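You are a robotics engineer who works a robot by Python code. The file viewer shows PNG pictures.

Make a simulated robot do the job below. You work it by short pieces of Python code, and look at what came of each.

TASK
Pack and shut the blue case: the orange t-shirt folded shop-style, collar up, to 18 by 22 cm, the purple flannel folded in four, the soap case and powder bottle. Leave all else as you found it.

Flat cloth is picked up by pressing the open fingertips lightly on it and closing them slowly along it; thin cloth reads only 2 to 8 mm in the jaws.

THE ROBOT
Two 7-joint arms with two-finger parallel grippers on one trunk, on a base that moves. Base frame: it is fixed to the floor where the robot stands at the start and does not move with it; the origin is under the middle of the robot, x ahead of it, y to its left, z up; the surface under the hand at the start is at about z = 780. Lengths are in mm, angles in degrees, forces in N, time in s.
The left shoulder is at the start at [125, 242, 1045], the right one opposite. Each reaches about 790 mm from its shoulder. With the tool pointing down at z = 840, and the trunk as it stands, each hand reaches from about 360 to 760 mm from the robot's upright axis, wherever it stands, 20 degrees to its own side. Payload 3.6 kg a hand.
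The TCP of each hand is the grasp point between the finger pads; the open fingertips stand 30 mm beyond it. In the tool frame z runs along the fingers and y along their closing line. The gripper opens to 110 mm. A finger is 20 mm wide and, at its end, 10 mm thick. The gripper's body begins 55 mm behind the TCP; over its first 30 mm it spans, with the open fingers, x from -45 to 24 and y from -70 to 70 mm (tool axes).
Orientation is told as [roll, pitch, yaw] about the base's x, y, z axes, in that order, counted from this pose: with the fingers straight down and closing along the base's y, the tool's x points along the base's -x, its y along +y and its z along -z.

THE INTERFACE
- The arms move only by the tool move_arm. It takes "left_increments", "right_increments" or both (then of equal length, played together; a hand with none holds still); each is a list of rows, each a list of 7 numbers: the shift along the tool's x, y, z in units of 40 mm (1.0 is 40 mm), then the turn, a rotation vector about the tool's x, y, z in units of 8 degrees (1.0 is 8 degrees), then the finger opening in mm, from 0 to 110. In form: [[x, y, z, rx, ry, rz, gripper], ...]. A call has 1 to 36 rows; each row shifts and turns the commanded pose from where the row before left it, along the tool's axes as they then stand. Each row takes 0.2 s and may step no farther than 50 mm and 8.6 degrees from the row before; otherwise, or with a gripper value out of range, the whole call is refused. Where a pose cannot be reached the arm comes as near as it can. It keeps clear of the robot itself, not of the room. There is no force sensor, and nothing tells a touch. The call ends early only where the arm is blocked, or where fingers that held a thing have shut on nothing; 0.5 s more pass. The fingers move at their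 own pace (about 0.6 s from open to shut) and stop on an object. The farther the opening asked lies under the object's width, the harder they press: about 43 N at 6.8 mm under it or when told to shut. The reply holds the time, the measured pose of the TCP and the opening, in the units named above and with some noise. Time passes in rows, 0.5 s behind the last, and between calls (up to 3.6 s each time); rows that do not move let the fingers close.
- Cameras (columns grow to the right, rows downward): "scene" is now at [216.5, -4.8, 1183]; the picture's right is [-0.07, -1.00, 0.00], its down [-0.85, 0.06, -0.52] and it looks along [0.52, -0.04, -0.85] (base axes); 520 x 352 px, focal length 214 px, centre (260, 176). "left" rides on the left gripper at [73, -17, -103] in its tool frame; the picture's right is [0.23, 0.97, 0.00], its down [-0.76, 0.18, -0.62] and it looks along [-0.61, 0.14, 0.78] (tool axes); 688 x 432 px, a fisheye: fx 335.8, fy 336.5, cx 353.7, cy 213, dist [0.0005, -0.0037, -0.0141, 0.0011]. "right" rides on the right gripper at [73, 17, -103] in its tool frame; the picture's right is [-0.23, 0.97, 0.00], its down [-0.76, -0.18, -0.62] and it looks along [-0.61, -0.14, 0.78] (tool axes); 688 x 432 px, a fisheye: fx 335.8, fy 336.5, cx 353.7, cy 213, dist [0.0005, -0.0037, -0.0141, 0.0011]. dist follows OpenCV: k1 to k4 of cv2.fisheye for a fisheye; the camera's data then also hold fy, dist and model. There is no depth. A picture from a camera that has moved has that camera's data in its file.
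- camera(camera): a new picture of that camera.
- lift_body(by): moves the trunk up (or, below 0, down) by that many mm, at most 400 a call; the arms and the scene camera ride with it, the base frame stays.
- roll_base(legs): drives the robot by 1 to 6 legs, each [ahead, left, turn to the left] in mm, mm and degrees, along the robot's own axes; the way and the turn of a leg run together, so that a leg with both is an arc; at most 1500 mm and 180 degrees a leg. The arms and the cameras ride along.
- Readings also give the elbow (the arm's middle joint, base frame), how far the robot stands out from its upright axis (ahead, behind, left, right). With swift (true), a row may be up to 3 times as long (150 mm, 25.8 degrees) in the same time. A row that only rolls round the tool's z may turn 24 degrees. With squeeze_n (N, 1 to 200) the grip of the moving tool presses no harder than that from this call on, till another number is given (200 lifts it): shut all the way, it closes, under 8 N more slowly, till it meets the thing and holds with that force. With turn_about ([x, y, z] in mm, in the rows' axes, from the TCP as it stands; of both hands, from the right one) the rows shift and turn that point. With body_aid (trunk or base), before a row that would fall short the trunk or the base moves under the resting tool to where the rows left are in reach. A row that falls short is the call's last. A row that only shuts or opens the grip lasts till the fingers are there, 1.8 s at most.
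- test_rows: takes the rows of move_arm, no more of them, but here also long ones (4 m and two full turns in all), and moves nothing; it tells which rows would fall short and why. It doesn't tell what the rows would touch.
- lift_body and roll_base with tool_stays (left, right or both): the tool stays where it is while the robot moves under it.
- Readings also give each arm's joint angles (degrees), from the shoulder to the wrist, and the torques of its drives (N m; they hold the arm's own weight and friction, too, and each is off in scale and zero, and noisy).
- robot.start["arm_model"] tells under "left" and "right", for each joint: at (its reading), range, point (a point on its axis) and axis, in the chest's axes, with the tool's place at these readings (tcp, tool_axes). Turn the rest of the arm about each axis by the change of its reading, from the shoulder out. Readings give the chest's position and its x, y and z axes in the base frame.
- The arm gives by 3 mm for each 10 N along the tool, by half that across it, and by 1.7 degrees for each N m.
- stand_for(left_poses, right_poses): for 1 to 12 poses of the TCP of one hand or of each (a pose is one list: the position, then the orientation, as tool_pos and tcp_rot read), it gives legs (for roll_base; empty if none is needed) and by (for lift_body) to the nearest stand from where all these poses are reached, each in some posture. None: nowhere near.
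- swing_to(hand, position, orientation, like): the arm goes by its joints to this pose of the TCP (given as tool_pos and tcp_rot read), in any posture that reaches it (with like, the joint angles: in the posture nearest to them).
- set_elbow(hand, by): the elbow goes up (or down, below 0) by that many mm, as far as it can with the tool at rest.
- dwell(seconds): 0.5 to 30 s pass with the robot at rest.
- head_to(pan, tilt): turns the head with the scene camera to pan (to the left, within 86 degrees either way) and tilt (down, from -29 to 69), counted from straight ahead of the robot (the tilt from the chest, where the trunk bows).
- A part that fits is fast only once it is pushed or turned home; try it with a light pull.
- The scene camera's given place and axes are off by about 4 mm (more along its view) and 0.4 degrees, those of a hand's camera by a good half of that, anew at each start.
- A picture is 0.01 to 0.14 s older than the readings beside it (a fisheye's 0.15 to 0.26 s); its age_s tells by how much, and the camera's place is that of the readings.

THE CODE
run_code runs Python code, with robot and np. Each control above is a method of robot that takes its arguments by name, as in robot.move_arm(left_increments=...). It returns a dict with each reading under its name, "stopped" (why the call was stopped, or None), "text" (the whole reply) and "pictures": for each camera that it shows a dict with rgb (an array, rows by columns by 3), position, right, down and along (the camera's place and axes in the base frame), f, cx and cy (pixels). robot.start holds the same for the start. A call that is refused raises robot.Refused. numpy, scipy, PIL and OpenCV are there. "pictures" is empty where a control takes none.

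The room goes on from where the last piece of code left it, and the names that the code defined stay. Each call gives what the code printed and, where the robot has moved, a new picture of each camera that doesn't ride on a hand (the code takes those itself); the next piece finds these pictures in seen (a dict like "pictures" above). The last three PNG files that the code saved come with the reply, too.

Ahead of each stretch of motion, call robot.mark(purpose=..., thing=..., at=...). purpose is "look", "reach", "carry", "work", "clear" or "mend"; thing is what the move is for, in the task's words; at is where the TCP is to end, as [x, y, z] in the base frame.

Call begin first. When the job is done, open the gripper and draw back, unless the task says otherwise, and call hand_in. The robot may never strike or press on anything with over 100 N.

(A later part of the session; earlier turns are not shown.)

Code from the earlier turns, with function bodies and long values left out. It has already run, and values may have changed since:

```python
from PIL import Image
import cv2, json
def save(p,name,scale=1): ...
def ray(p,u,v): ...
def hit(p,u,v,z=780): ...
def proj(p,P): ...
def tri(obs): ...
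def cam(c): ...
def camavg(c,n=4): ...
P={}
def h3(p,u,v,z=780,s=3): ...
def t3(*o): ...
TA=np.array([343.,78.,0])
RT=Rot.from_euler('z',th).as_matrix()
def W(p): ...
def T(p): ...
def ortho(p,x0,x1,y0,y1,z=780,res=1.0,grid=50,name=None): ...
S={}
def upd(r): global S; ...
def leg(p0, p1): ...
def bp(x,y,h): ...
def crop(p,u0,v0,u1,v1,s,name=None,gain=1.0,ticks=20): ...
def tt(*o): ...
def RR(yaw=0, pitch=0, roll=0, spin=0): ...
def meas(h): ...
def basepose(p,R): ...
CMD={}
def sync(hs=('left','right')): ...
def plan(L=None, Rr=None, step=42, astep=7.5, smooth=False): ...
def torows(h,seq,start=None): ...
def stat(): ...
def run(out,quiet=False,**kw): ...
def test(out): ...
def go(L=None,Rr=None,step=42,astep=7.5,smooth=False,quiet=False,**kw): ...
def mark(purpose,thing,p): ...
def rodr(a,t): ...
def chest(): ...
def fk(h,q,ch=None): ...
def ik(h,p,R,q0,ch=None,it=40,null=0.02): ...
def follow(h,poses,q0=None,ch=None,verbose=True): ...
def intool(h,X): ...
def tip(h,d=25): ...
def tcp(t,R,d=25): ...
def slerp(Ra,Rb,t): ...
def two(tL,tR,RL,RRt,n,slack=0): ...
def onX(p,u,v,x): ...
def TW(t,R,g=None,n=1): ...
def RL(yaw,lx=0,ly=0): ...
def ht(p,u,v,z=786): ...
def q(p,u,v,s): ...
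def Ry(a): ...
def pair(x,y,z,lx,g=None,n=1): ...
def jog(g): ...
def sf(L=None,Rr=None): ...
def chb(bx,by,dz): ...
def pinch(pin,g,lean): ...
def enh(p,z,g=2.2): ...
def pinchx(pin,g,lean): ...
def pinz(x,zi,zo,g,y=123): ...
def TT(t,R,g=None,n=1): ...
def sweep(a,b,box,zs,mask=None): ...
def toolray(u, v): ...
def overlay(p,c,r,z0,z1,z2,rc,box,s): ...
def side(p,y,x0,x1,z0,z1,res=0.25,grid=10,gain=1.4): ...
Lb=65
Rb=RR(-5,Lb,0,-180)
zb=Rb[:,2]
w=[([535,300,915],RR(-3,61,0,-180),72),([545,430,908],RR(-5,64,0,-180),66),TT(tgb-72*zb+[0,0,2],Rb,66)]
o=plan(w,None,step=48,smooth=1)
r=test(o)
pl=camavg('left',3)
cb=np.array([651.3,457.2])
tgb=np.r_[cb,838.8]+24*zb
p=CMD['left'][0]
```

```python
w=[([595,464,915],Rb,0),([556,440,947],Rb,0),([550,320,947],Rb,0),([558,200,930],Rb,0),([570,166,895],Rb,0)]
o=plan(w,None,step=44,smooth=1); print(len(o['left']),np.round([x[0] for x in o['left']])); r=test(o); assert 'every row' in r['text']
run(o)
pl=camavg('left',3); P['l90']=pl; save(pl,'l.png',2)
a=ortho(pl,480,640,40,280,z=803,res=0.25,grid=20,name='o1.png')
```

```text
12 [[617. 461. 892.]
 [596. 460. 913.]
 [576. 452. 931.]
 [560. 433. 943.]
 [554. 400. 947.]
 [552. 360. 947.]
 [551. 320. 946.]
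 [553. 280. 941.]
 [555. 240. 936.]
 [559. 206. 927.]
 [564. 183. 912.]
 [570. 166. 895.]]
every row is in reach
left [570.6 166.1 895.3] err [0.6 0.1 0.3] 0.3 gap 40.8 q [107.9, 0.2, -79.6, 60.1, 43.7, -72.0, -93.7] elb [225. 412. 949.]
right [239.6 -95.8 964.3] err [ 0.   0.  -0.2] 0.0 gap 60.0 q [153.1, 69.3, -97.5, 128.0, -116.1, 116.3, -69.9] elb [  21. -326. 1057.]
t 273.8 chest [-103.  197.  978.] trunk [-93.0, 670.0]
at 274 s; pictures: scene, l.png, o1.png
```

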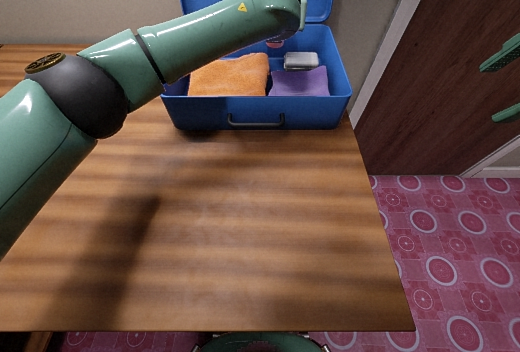

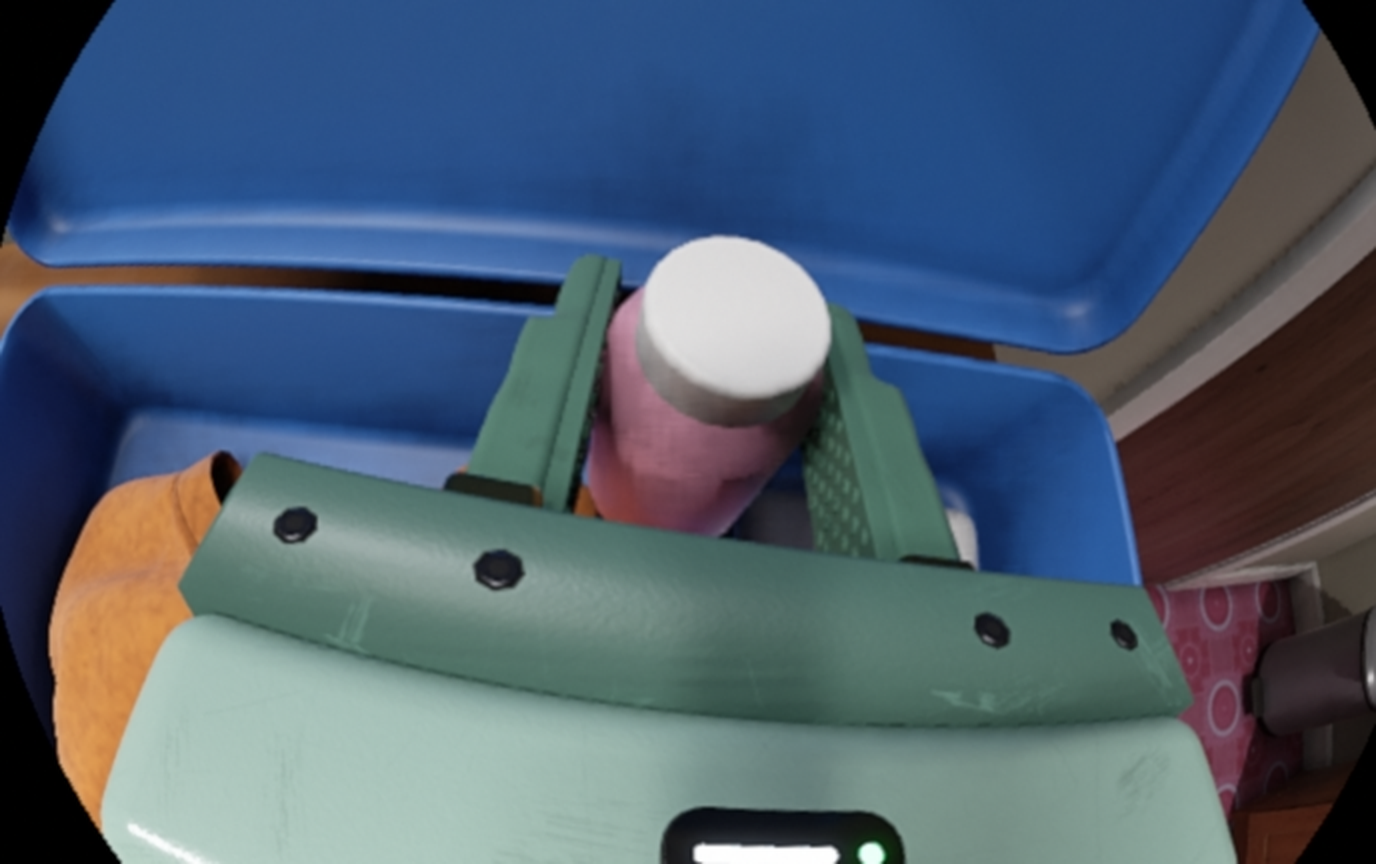

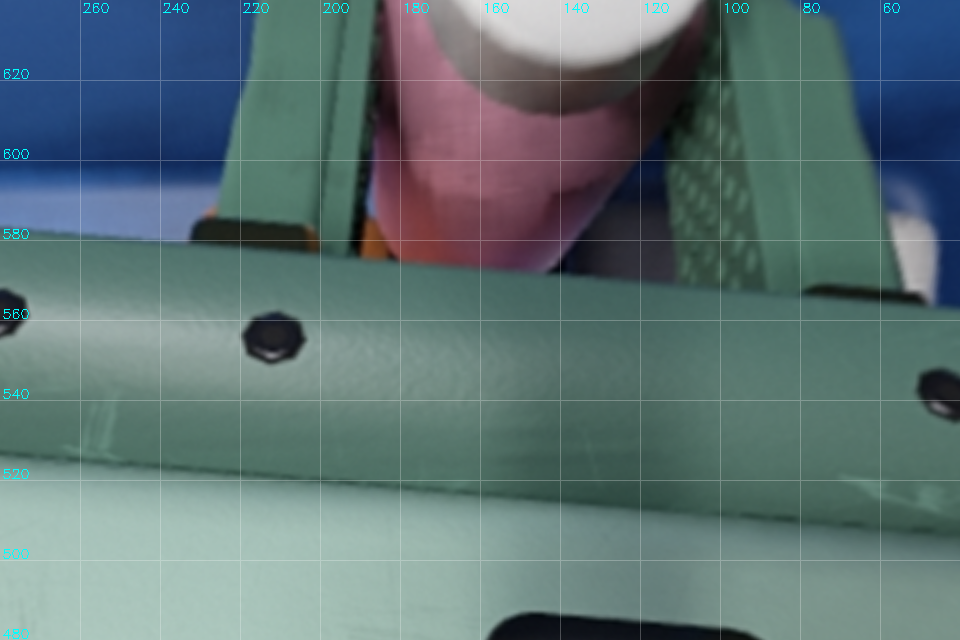

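```python
run(plan([([570,164.5,872],Rb,0),([570,164.5,853],Rb,0),([570,164.5,845.5],Rb,0)],None))
pl=camavg('left',2); P['l91']=pl; save(pl,'l.png',2)
```

```text
left [569.  164.5 846.8] err [-1.  -0.   1.3] 0.4 gap 40.8 q [103.5, -0.2, -82.1, 59.3, 37.8, -68.9, -90.5] elb [223. 410. 924.]
right [239.  -95.7 964.8] err [-0.5  0.1  0.3] 0.0 gap 60.0 q [153.1, 69.3, -97.5, 128.0, -116.1, 116.3, -69.9] elb [  21. -326. 1057.]
t 274.9 chest [-104.  197.  978.] trunk [-93.0, 670.0]
at 275 s; pictures: scene, l.png
```

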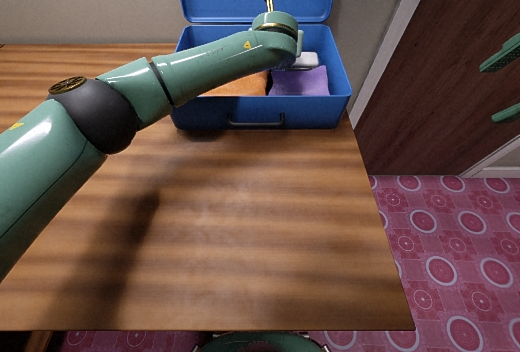

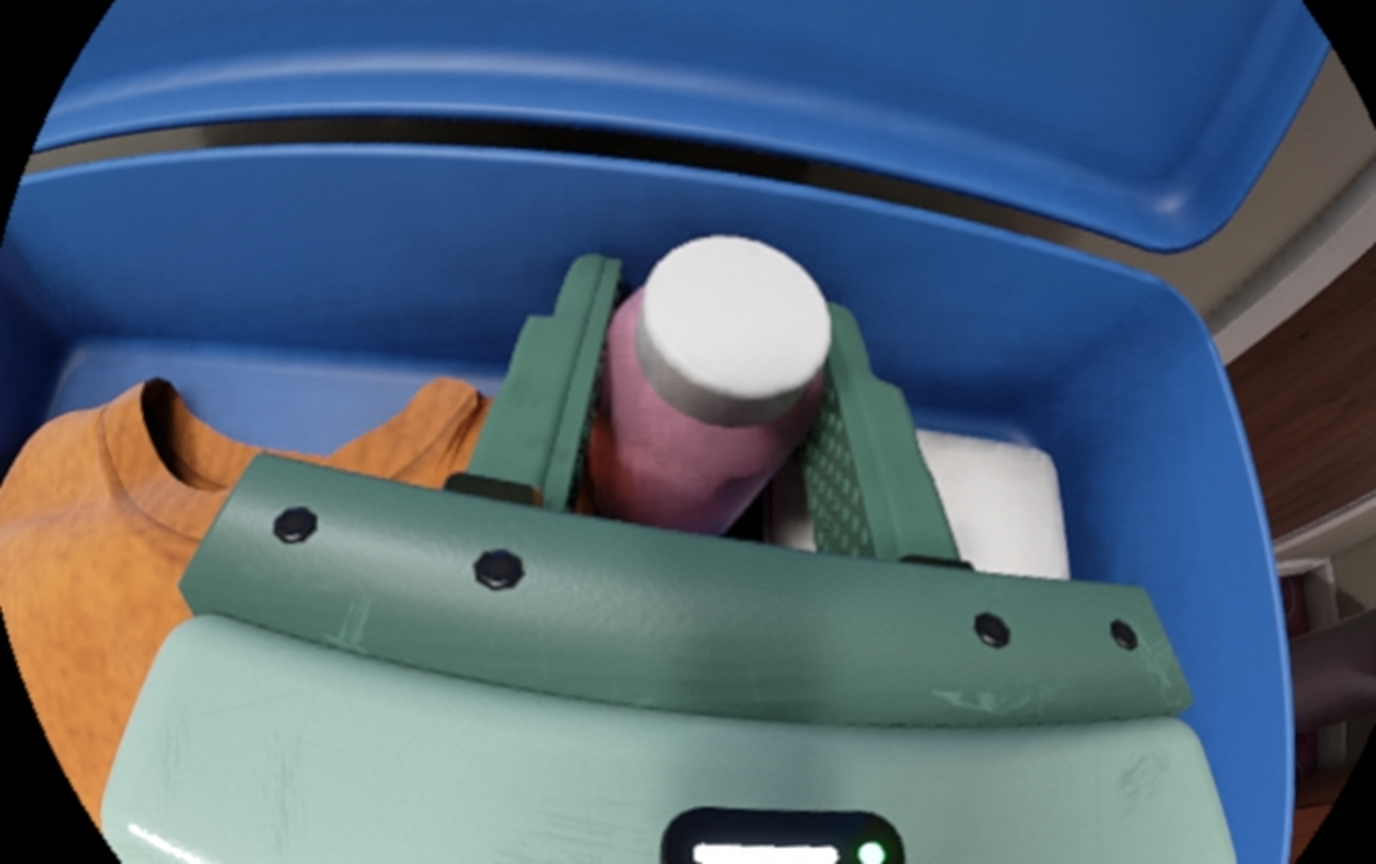

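```python
Image.fromarray(np.hstack([side(P[k],380,580,700,820,1000,res=0.3) for k in ('l64','l87','l89')])).save('a.png')
def front(p,x,y0,y1,z0,z1,res=0.4,grid=20,gain=1.8):
    ys=np.arange(y1,y0,-res); zs_=np.arange(z1,z0,-res); Z,Y=np.meshgrid(zs_,ys,indexing='ij')
    uv=proj(p,np.stack([np.full_like(Y,x),Y,Z],-1)@RT.T+TA).astype(np.float32)
    return np.ascontiguousarray(np.clip(cv2.remap(p['rgb'],uv[...,0],uv[...,1],cv2.INTER_CUBIC)*gain,0,255).astype(np.uint8))
for x in range(695,760,5):
    out=[]
    for k in ('l87','l88','l89'):
        im=front(P[k],x,350,425,815,835,res=0.5,gain=1).astype(float).mean(2).mean(0); im=np.convolve(im,np.ones(9)/9,'valid'); g=np.diff(im); i=np.argmin(g)
        out.append(round(425-(i+4.5)*0.5,1))
    print(x,out)
crop(P['l40'],400,0,688,260,4,'c.png',gain=1.2);
```

```text
695 [np.float64(422.8), np.float64(421.8), np.float64(409.2)]
700 [np.float64(422.8), np.float64(422.8), np.float64(409.2)]
705 [np.float64(422.8), np.float64(376.8), np.float64(409.2)]
710 [np.float64(371.8), np.float64(372.8), np.float64(410.2)]
715 [np.float64(368.8), np.float64(368.2), np.float64(411.2)]
720 [np.float64(365.8), np.float64(364.2), np.float64(414.8)]
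725 [np.float64(363.8), np.float64(359.8), np.float64(419.8)]
730 [np.float64(360.8), np.float64(355.8), np.float64(357.8)]
735 [np.float64(357.8), np.float64(352.8), np.float64(353.2)]
740 [np.float64(354.8), np.float64(352.8), np.float64(352.8)]
745 [np.float64(352.8), np.float64(352.8), np.float64(352.8)]
750 [np.float64(352.8), np.float64(352.8), np.float64(352.8)]
755 [np.float64(352.8), np.float64(406.8), np.float64(399.2)]
at 275 s; pictures: a.png, c.png
```

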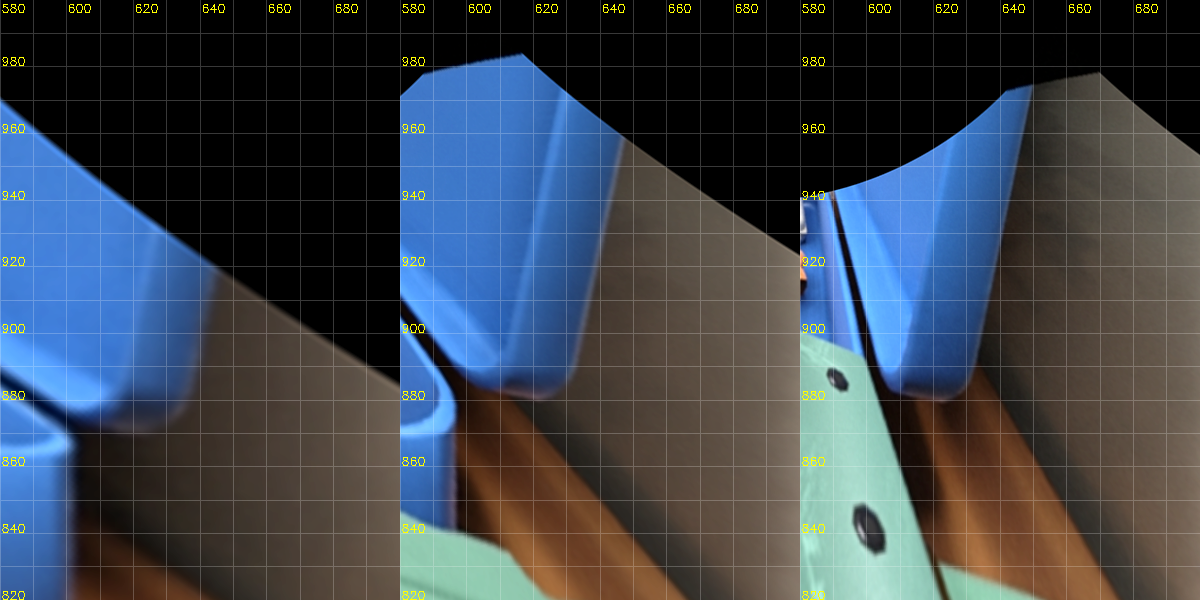

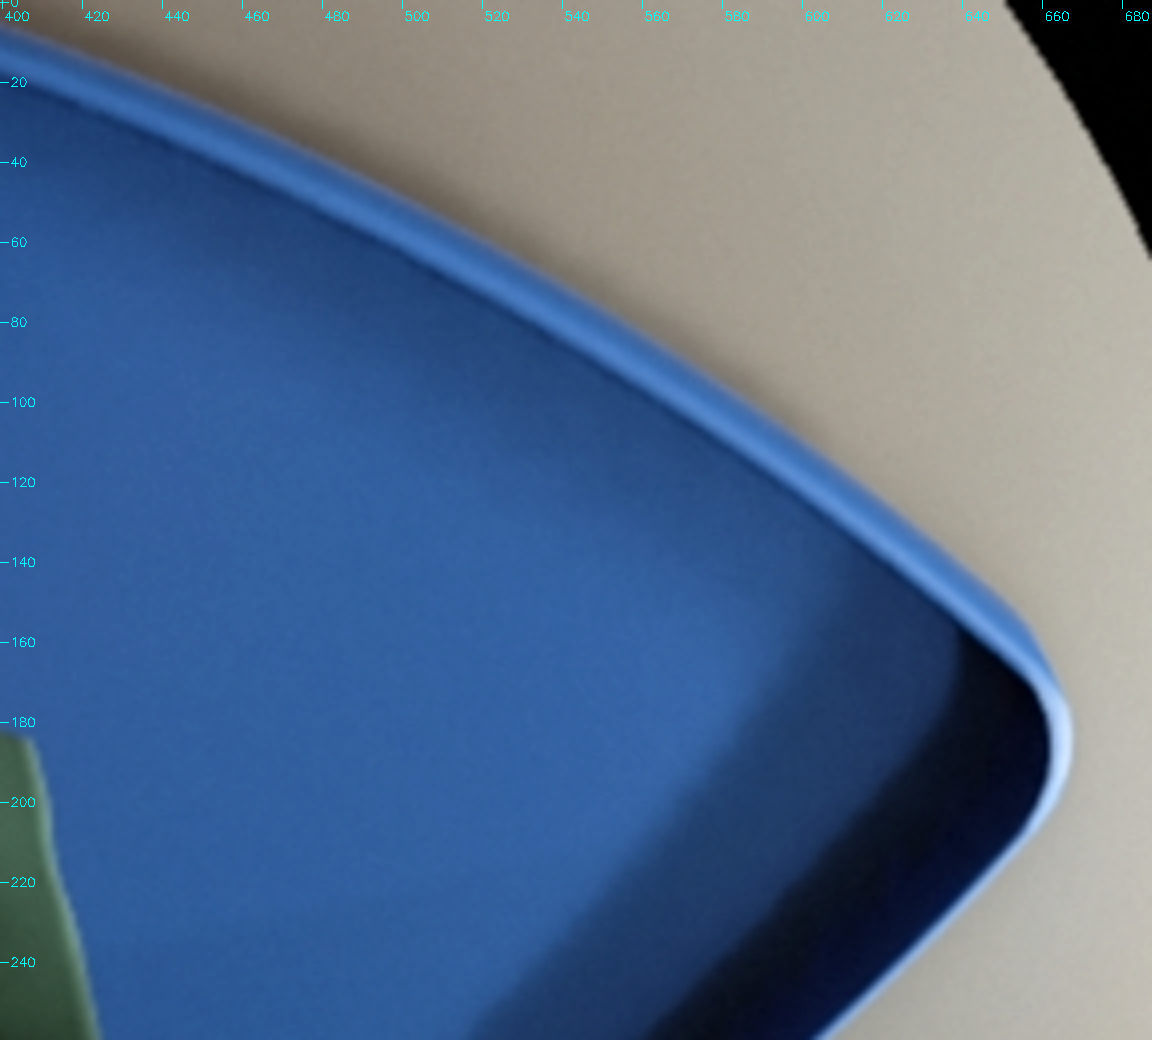

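```python
H=np.array([611,0,867.]); Yv=np.array([0,1.,0]); YE=376
def lidpose(phi,r,be,ga,g,c=1,ov=22,back=0):
    f,b,k=np.radians([phi,be,ga]); er=np.array([-np.cos(f),0,np.sin(f)]); n=np.array([np.sin(f),0,np.cos(f)])
    d0=np.sin(b)*n-np.cos(b)*Yv; a=np.cos(b)*n+np.sin(b)*Yv
    d=np.cos(k)*d0-np.sin(k)*er; x=np.sin(k)*d0+np.cos(k)*er; R=np.c_[x,np.cross(d,x),d]
    Bc=H+r*er+13*n+(YE-8)*Yv+8*a
    return TT(Bc+(c-g/2)*a+(ov-back)*d,R,g)
arc=[lidpose(104.3,175,56,-10,60,8,22,70),lidpose(104.3,175,56,-10,60,6,24),lidpose(97,178,50,-6,54,0,24),lidpose(88,190,40,0,44,0,24),lidpose(75,205,27,8,38,2,24),lidpose(60,215,15,16,34,6,24),lidpose(40,222,6,26,32,9,24),lidpose(20,225,2,33,32,11,22),lidpose(3.5,225,0,36,32,11,20)]
pre=[([520,170,890],Rb),([490,290,980],RR(-15,75,0,-180))]
follow('left',pre+arc)
for w in arc: print(np.round(w[0]),np.round(w[1][:,2],2),np.round(w[1][:,0],2))
```

```text
left [520. 170. 890.] err 0.0 [104.   6. -78.  78.  44. -85. -85.] elb [225. 443. 930.]
left [490. 290. 980.] err 0.0 [108.  34. -73. 104.  46. -73. -96.] elb [189. 588. 955.]
left [ 594.  399. 1038.] err 0.0 [ 140.   34. -128.   68.   65.   15. -126.] elb [ 163.  594. 1081.]
left [ 653.  358. 1036.] err 0.0 [ 131.   18. -126.   39.   35.   22.  -95.] elb [ 209.  511. 1048.]
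left [ 629.  357. 1044.] err 0.0 [ 132.   23. -123.   46.   37.   27. -107.] elb [ 200.  538. 1053.]
left [ 603.  364. 1057.] err 0.0 [ 132.   26. -122.   45.   24.   43. -109.] elb [ 194.  552. 1054.]
left [ 560.  369. 1066.] err 0.0 [ 134.   30. -119.   47.    9.   58. -118.] elb [ 183.  573. 1059.]
left [ 510.  373. 1059.] err 0.0 [ 137.   37. -116.   59.   -4.   61. -130.] elb [ 160.  608. 1066.]
left [ 448.  373. 1022.] err 0.0 [ 139.   52. -113.   86.  -15.   43. -136.] elb [ 111.  668. 1055.]
left [401. 375. 960.] err 0.0 [ 124.   65. -101.  108.  -27.   19. -142.] elb [ 71. 709. 997.]
left [382. 376. 897.] err 0.0 [  74.   65.  -56.  115.  -53.   13. -145.] elb [ 45. 711. 888.]
[ 594.  399. 1038.] [ 0.83 -0.55 -0.03] [0.1  0.1  0.99]
[ 653.  358. 1036.] [ 0.83 -0.55 -0.03] [0.1  0.1  0.99]
[ 629.  357. 1044.] [ 0.77 -0.64  0.01] [0.04 0.07 1.  ]
[ 603.  364. 1057.] [ 0.64 -0.77  0.02] [-0.03  0.    1.  ]
[ 560.  369. 1066.] [ 0.47 -0.88 -0.02] [-0.2  -0.12  0.97]
[ 510.  373. 1059.] [ 0.35 -0.93 -0.11] [-0.42 -0.27  0.87]
[ 448.  373. 1022.] [ 0.4  -0.89 -0.21] [-0.66 -0.44  0.61]
[401. 375. 960.] [ 0.52 -0.84 -0.16] [-0.78 -0.54  0.3 ]
[382. 376. 897.] [ 0.59 -0.81 -0.04] [-0.81 -0.59  0.05]
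at 275 s; pictures: none, as the robot has not moved
```

```python
mark('clear','powder bottle',[520,172,890])
run(plan([(None,None,58),([545,166.5,862],Rb,58),([518,176,892],Rb,58)],None),quiet=True)
P['l92']=cam('left'); save(P['l92'],'l1.png',1.5)
mark('reach','lid of the blue case',arc[1][0])
o=plan([([515,290,975],RR(-14,76,0,-180),60),([545,390,1025],slerp(RR(-14,76,0,-180),arc[0][1],.7),60),arc[0]],None,step=48,astep=8,smooth=1); print(len(o['left'])); r=test(o); assert 'every row' in r['text']
run(o)
pl=camavg('left',3); P['l93']=pl; save(pl,'l.png',2)
ps=camavg('scene',6); P['s93']=ps; crop(ps,150,0,370,140,5,'c.png',gain=1.1);
```

```text
8
every row is in reach
left [ 594.5  399.  1038.2] err [ 0.3 -0.4  0.3] 0.1 gap 60.9 q [134.7, 36.8, -116.7, 67.9, 42.6, 9.3, -108.7] elb [ 165.  606. 1060.]
right [239.6 -95.5 964.6] err [0.  0.3 0.1] 0.0 gap 60.0 q [152.8, 69.4, -97.6, 128.1, -116.2, 116.0, -69.8] elb [  22. -326. 1058.]
t 279.4 chest [-104.  197.  980.] trunk [-93.0, 670.0]
at 279 s; pictures: scene, l1.png, l.png, c.png
```

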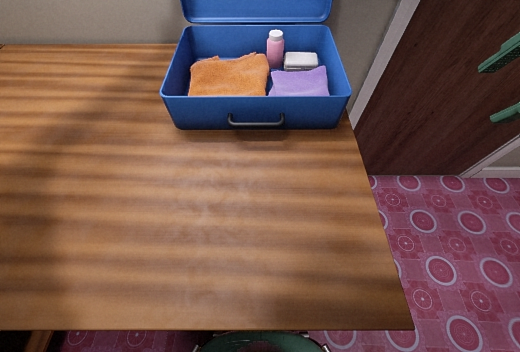

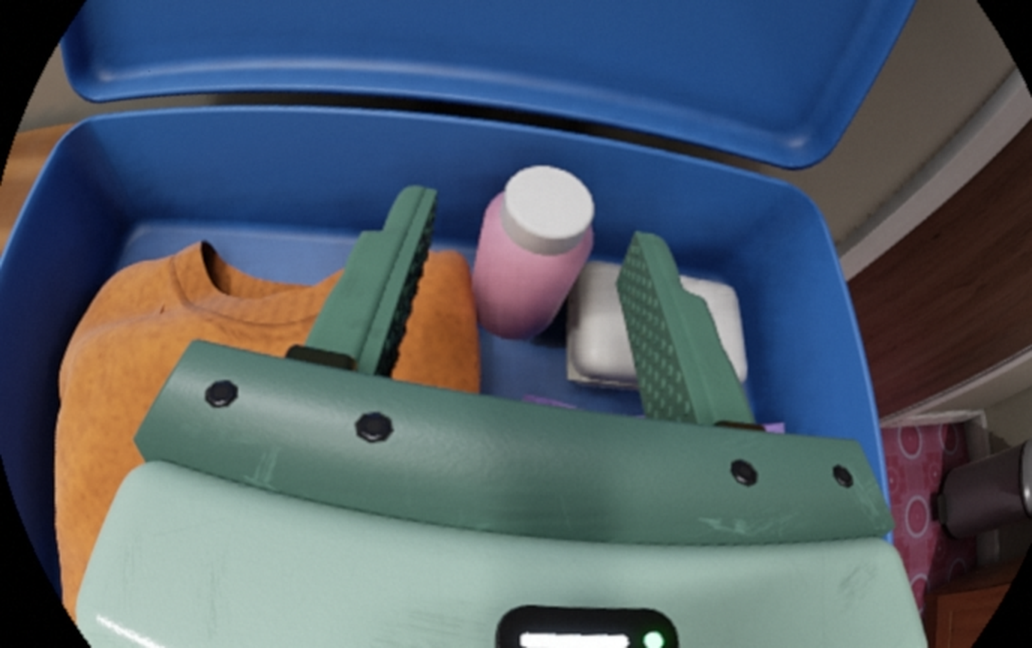

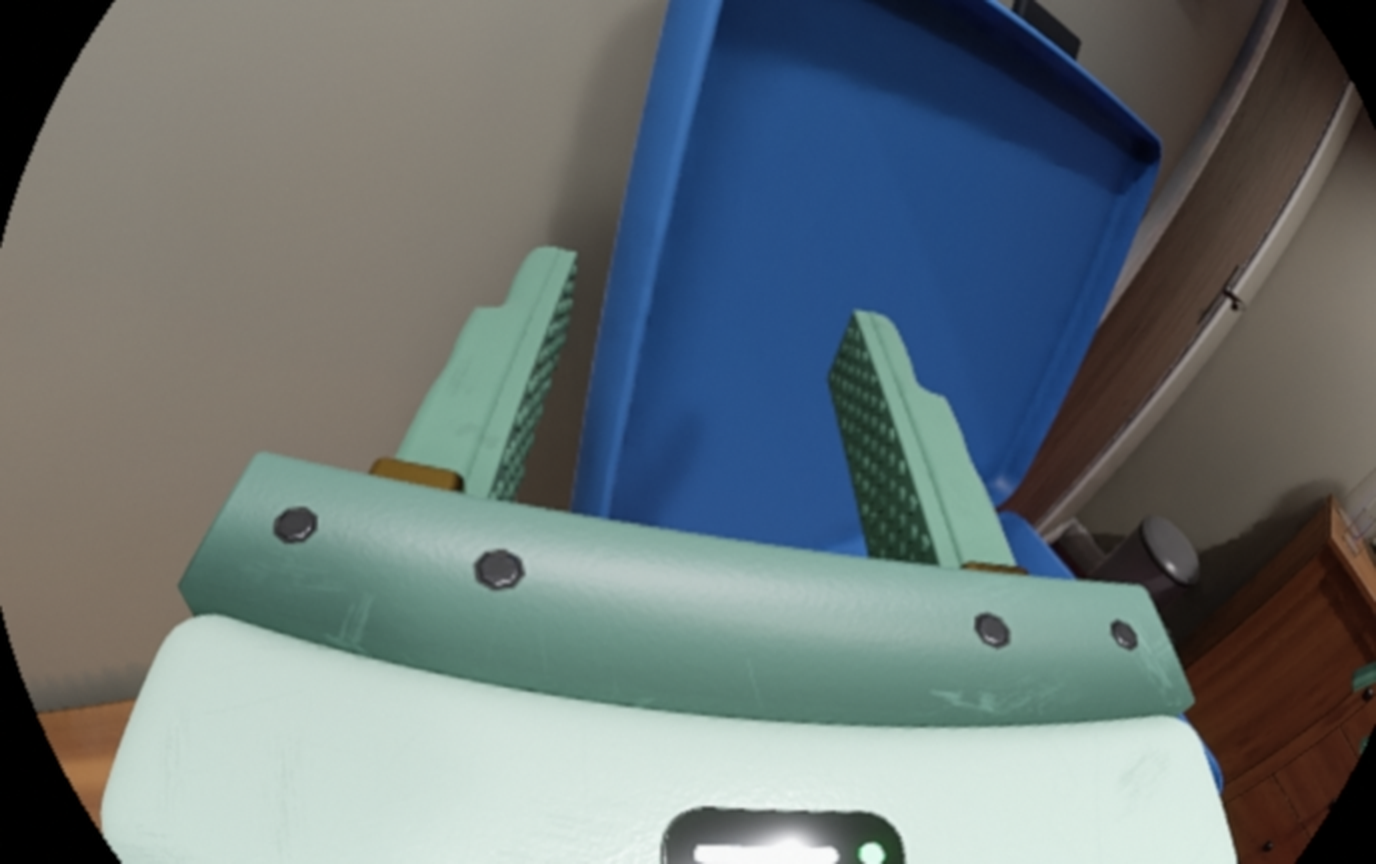

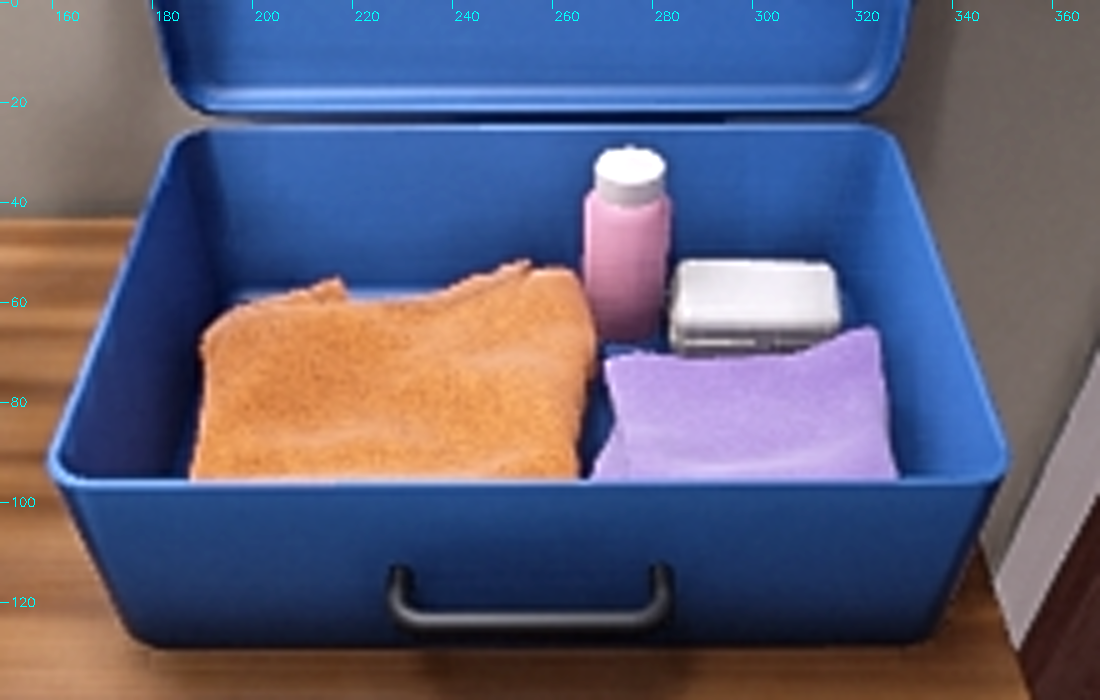

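```python
def lidlines(p,phi,s=2,box=(200,0,620,300)):
    im=crop(p,*box,s*1.25,None,gain=1.3,ticks=0); s=s*1.25
    f=np.radians(phi); er=np.array([-np.cos(f),0,np.sin(f)]); n=np.array([np.sin(f),0,np.cos(f)])
    for nn,y,col in [(0,YE,(0,255,0)),(18.7,YE-2.3,(255,255,0)),(0,31,(0,255,0))]:
        X=np.array([H+r*er+nn*n+y*Yv for r in np.linspace(20,260,25)]); uv=proj(p,X@RT.T+TA)
        for u in ((uv-np.array(box[:2])+.5)*s).astype(int): cv2.circle(im,tuple(int(v) for v in u),2,col,-1)
    return im
Image.fromarray(lidlines(P['l93'],104.3)).save('a.png')
```

```text
at 279 s; pictures: a.png
```

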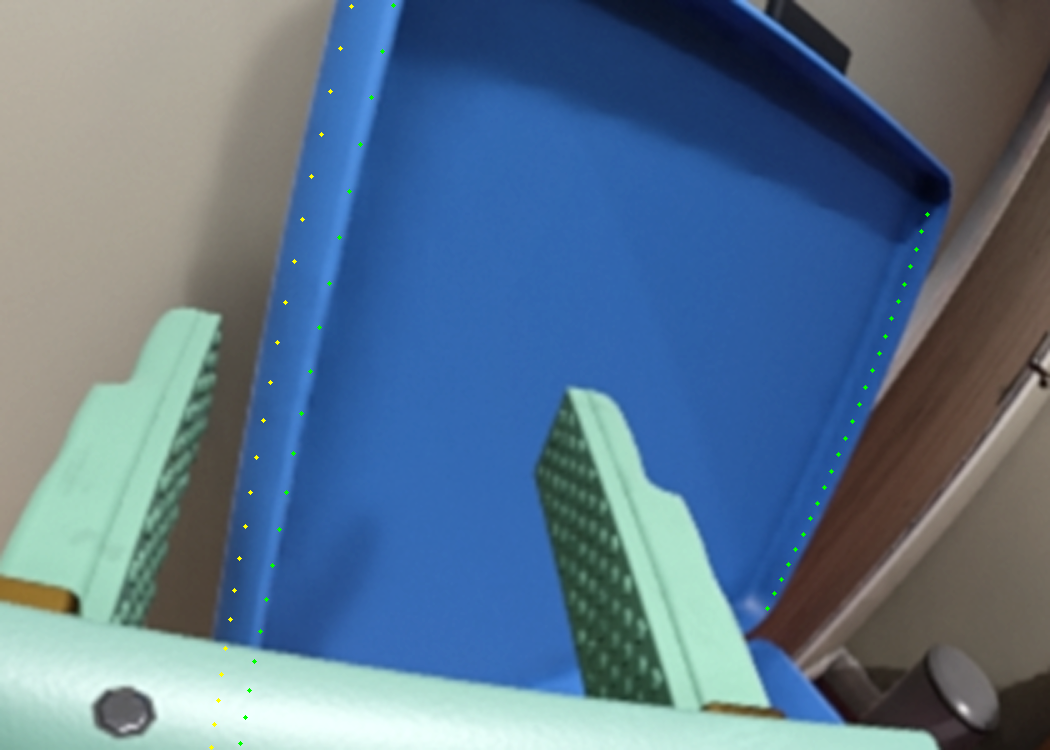

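```python
YE=379.5
arc=[lidpose(104.3,175,56,-10,60,7,22),lidpose(101,176,54,-8,58,0,23),lidpose(96,179,49,-5,54,0,23),lidpose(88,188,40,0,46,0,23)]
run(plan([lidpose(104.3,175,56,-10,60,8,22,35),arc[0]],None),quiet=True)
P['l94']=cam('left')
mark('work','lid of the blue case',lidpose(4,225,0,36,32,11,20)[0])
o=plan(arc[1:],None,step=25,astep=8); print(len(o['left'])); r=test(o); assert 'every row' in r['text']
run(o)
P['l95']=cam('left')
Image.fromarray(np.vstack([lidlines(P['l94'],104.3,s=1.6),lidlines(P['l95'],88,s=1.6)])).save('a.png')
ps=camavg('scene',3); crop(ps,150,0,370,140,5,'c.png',gain=1.1);
```

```text
4
every row is in reach
left [ 601.5  366.2 1054.7] err [ 0.1 -1.  -0.1] 0.3 gap 45.9 q [132.9, 26.0, -123.7, 46.1, 26.4, 42.8, -111.5] elb [ 193.  555. 1057.]
right [239.7 -95.5 964.7] err [0.1 0.3 0.2] 0.0 gap 60.0 q [152.8, 69.4, -97.6, 128.1, -116.2, 116.0, -69.8] elb [  22. -326. 1058.]
t 281.7 chest [-104.  198.  980.] trunk [-93.0, 670.0]
at 282 s; pictures: scene, a.png, c.png
```

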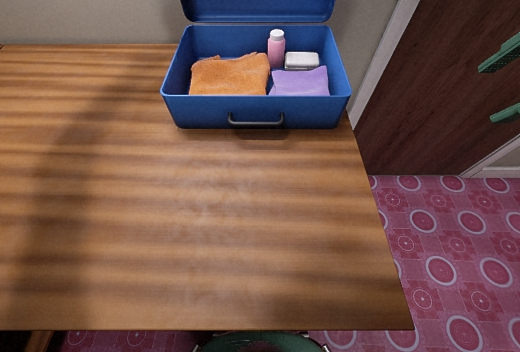

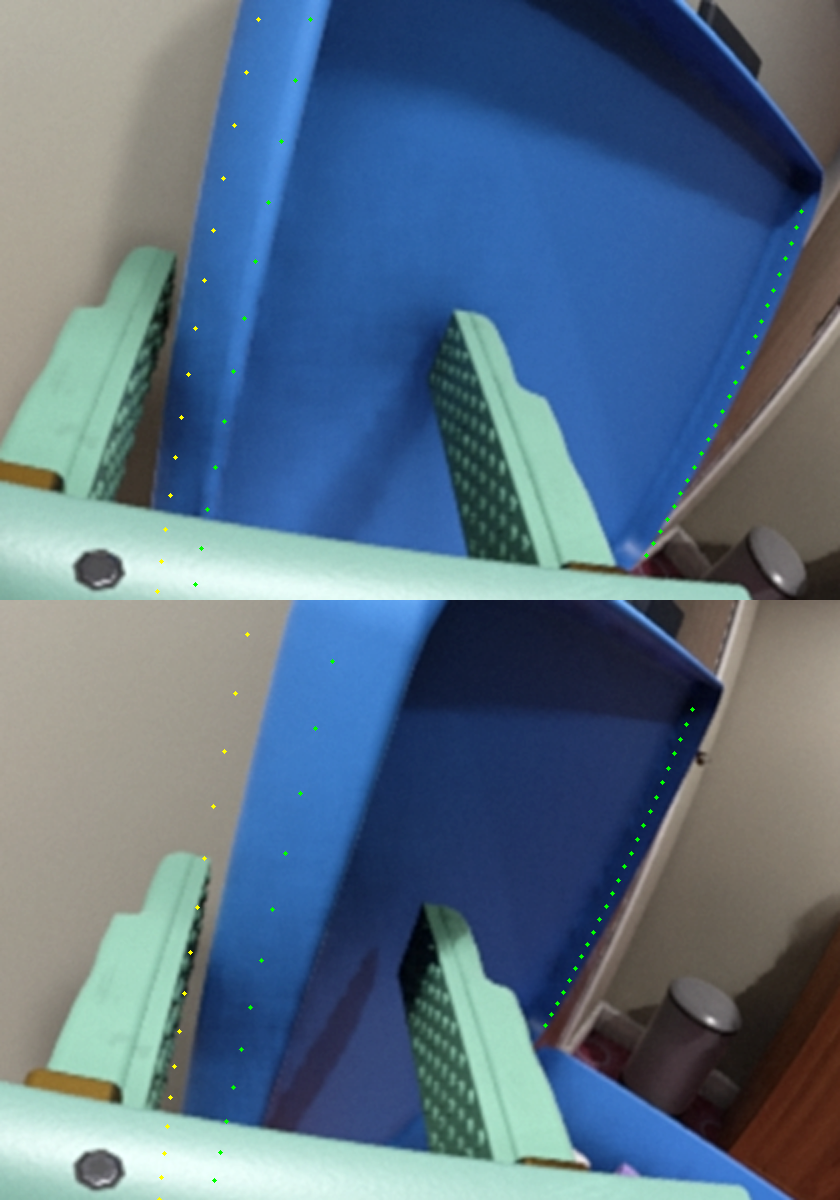

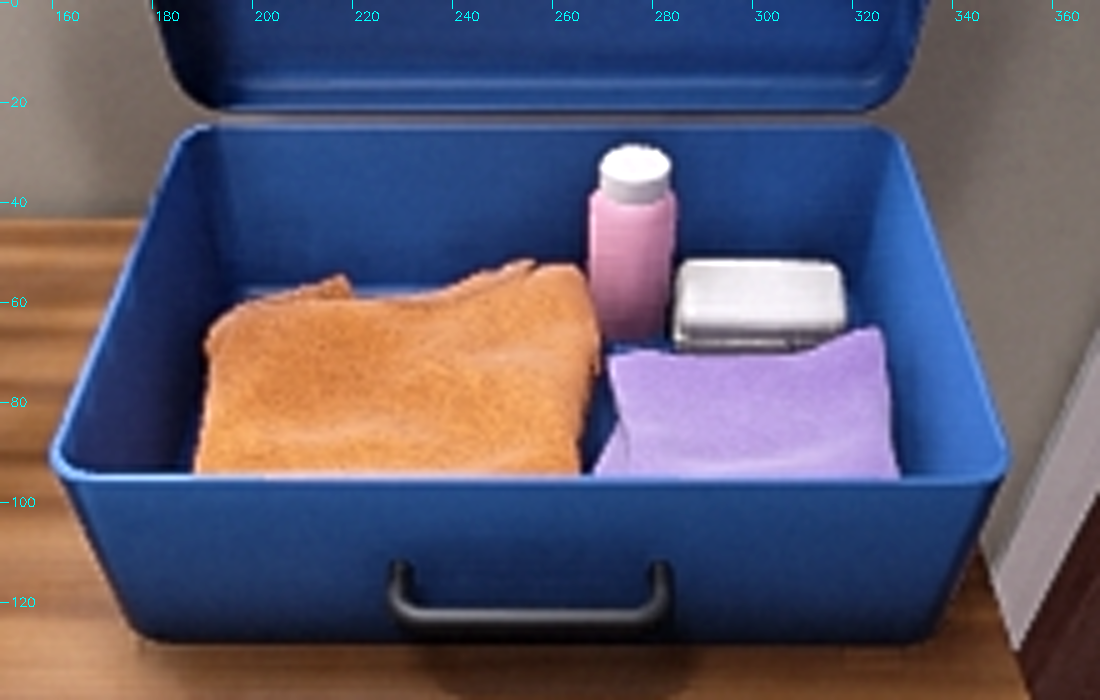

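```python
P['l96']=camavg('left',3)
YE=377.5; H=np.array([613,0,867.])
Image.fromarray(np.vstack([lidlines(P['l96'],88,s=1.6),lidlines(P['l96'],84,s=1.6)])).save('a.png')
ps=camavg('scene',8); P['s96']=ps
a=ortho(P['s93'],300,650,0,420,z=865,res=0.7,grid=50); b=ortho(ps,300,650,0,420,z=865,res=0.7,grid=50)
Image.fromarray(np.hstack([a,b])).save('b.png'); stat()
```

```text
left [ 601.5  366.2 1054.7] err [ 0.1 -1.  -0.1] 0.3 gap 45.9 q [132.9, 26.0, -123.7, 46.1, 26.4, 42.8, -111.5] elb [ 193.  555. 1057.]
right [239.7 -95.5 964.7] err [0.1 0.3 0.2] 0.0 gap 60.0 q [152.8, 69.4, -97.6, 128.1, -116.2, 116.0, -69.8] elb [  22. -326. 1058.]
t 281.7 chest [-104.  198.  980.] trunk [-93.0, 670.0]
at 282 s; pictures: a.png, b.png
```

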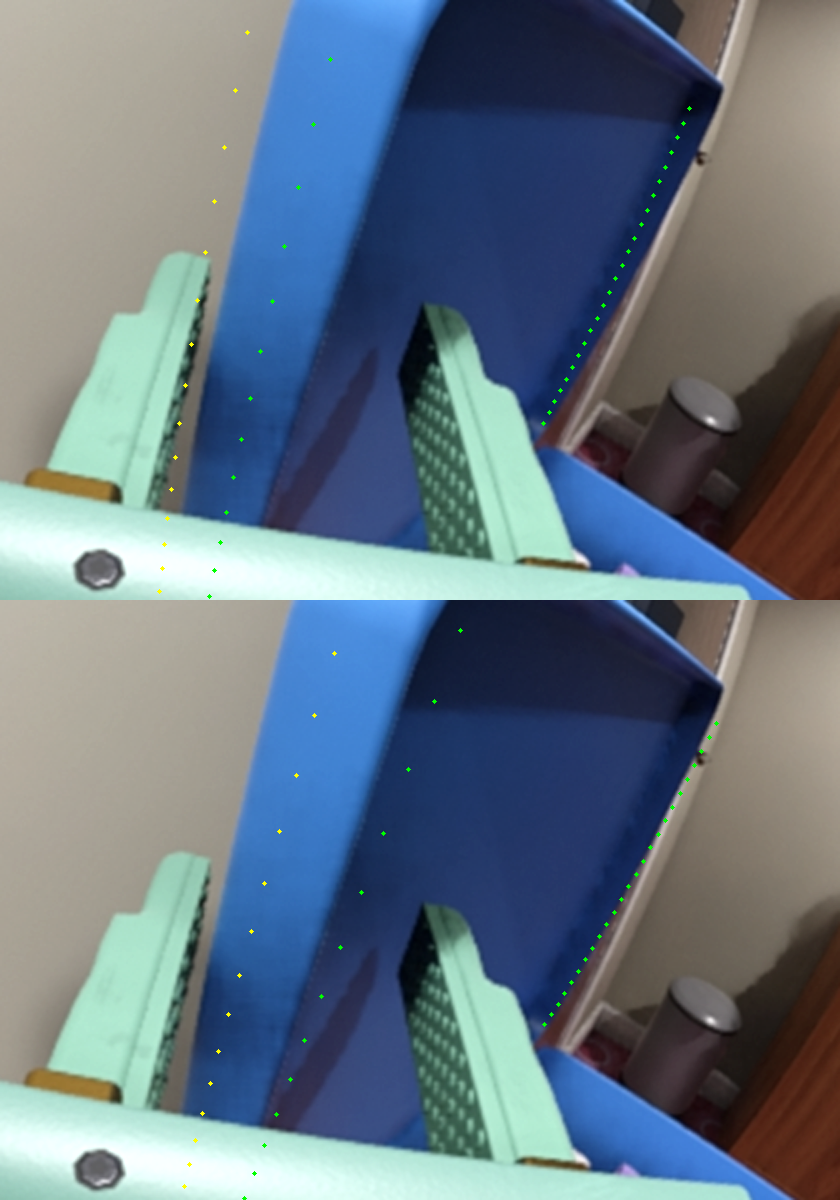

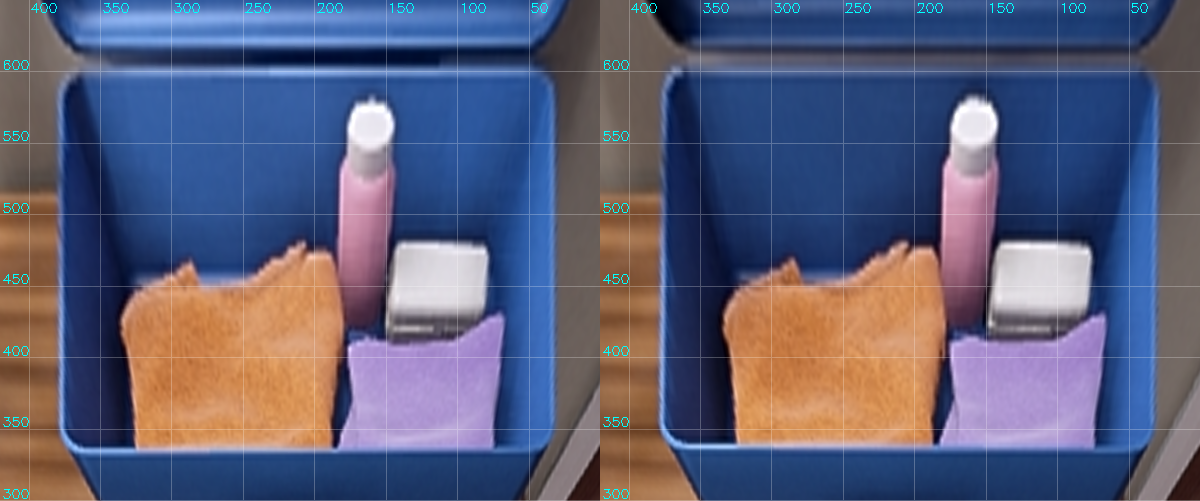

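```python
YE=378
def lidpose(phi,r,be,ga,g,c=1,ov=22,back=0):
    f,b,k=np.radians([phi,be,ga]); er=np.array([-np.cos(f),0,np.sin(f)]); n=np.array([np.sin(f),0,np.cos(f)])
    d0=np.sin(b)*n-np.cos(b)*Yv; a=np.cos(b)*n+np.sin(b)*Yv
    d=np.cos(k)*d0-np.sin(k)*er; x=np.sin(k)*d0+np.cos(k)*er; R=np.c_[x,np.cross(d,x),d]
    Bc=H+r*er+24*n+YE*Yv
    return TT(Bc+(c-g/2)*a+(ov-back)*d,R,g)
print(np.round(lidpose(85,188,43,0,46,0,22)[0]),np.round(CMD['left'][0]))
arc=[lidpose(78,196,33,5,46,2,22),lidpose(66,208,22,12,42,6,22),lidpose(52,218,12,20,42,12,22),lidpose(36,223,5,28,38,13,21),lidpose(22,225,1,33,38,14,19),lidpose(10,225,0,36,38,14,18)]
o=plan(arc,None,step=36,astep=8); 
o['left']=[(a,b,46 if i<2 else 42 if i<7 else 38) for i,(a,b,c) in enumerate(o['left'])]
print(len(o['left'])); r=test(o); assert 'every row' in r['text']
run(o)
P['l97']=camavg('left',2); save(P['l97'],'l.png',2)
ps=camavg('scene',4); P['s97']=ps; crop(ps,100,0,370,140,4,'c.png',gain=1.1);
```

```text
[ 598.  368. 1054.] [ 601.  367. 1055.]
14
every row is in reach
left [387.8 387.5 926.3] err [-0.  -0.2  0.3] 0.6 gap 38.1 q [113.6, 69.2, -95.7, 113.8, -14.1, 10.9, -166.1] elb [ 51. 721. 971.]
right [239.5 -95.6 965. ] err [-0.   0.2  0.5] 0.1 gap 60.0 q [152.9, 69.4, -97.6, 128.1, -116.2, 116.1, -69.8] elb [  22. -326. 1058.]
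t 284.9 chest [-104.  198.  980.] trunk [-93.0, 670.0]
at 285 s; pictures: scene, l.png, c.png
```

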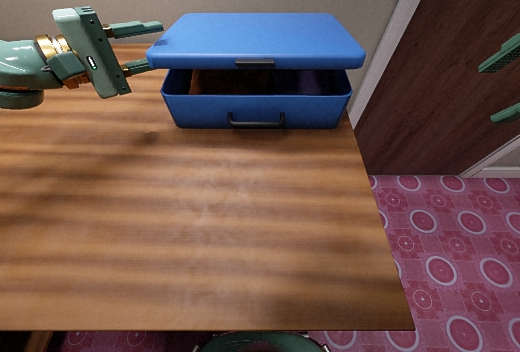

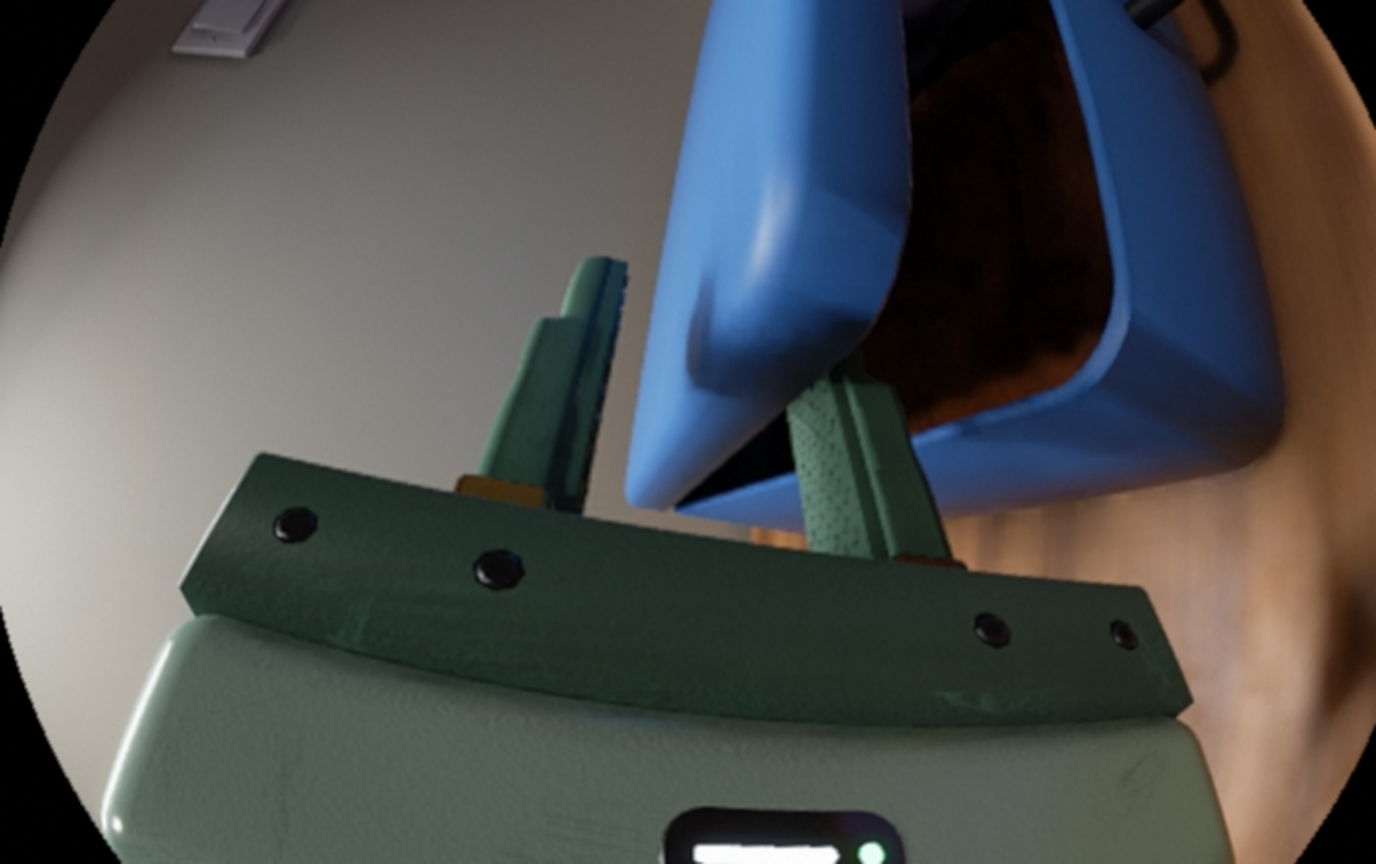

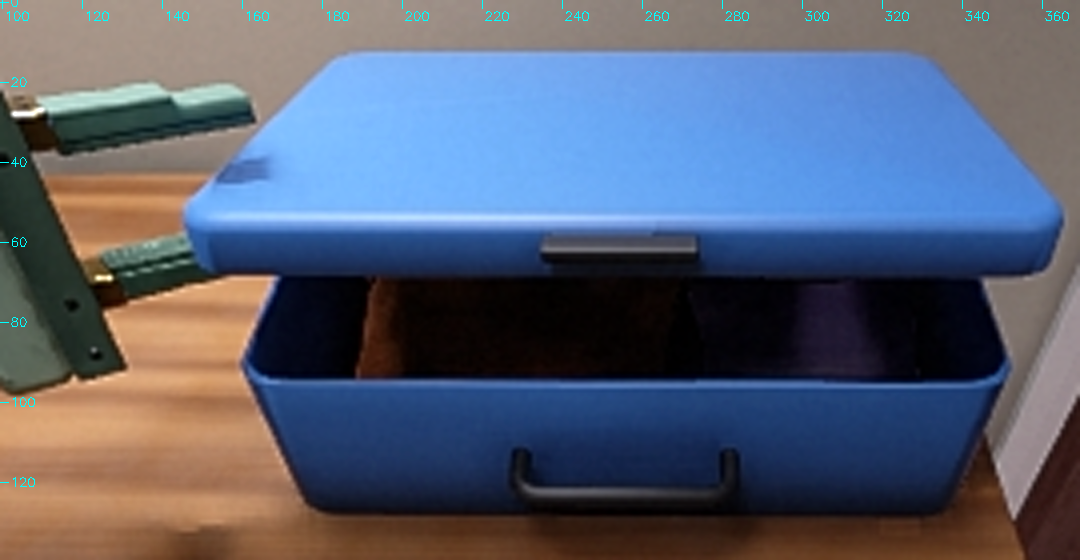

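```python
Image.fromarray(side(P['l97'],378,330,560,780,950,res=0.22)).save('a.png')
print(T(P['l97']['position']))
for ga in (36,40):
    w=[lidpose(3.4,225,0,ga,38,14,18),lidpose(3.4,225,0,ga,38,14,-8),lidpose(3.4,225,0,ga,38,14,-45)]
    print(np.round([x[0] for x in w])); follow('left',w); test(plan(w,None,step=15))
```

```text
[273.18303427 426.48380952 964.4       ]
[[382. 388. 900.]
 [367. 409. 901.]
 [346. 439. 902.]]
left [382. 388. 900.] err 0.0 [  78.   67.  -61.  114.  -37.   14. -161.] elb [ 41. 717. 902.]
left [367. 409. 901.] err 0.0 [  65.   69.  -45.  116.  -45.   19. -156.] elb [ 16. 723. 889.]
left [346. 439. 902.] err 0.0 [  42.   69.  -20.  118.  -54.   28. -153.] elb [-19. 726. 866.]
every row is in reach
[[382. 387. 900.]
 [365. 407. 901.]
 [341. 435. 902.]]
left [382. 387. 900.] err 0.0 [  85.   69.  -70.  117.  -31.    5. -160.] elb [ 40. 721. 917.]
left [365. 407. 901.] err 0.0 [  73.   72.  -57.  119.  -38.    9. -156.] elb [ 14. 729. 910.]
left [341. 435. 902.] err 0.0 [  46.   75.  -28.  122.  -46.   16. -153.] elb [-24. 736. 894.]
every row is in reach
at 285 s; pictures: scene, a.png
```

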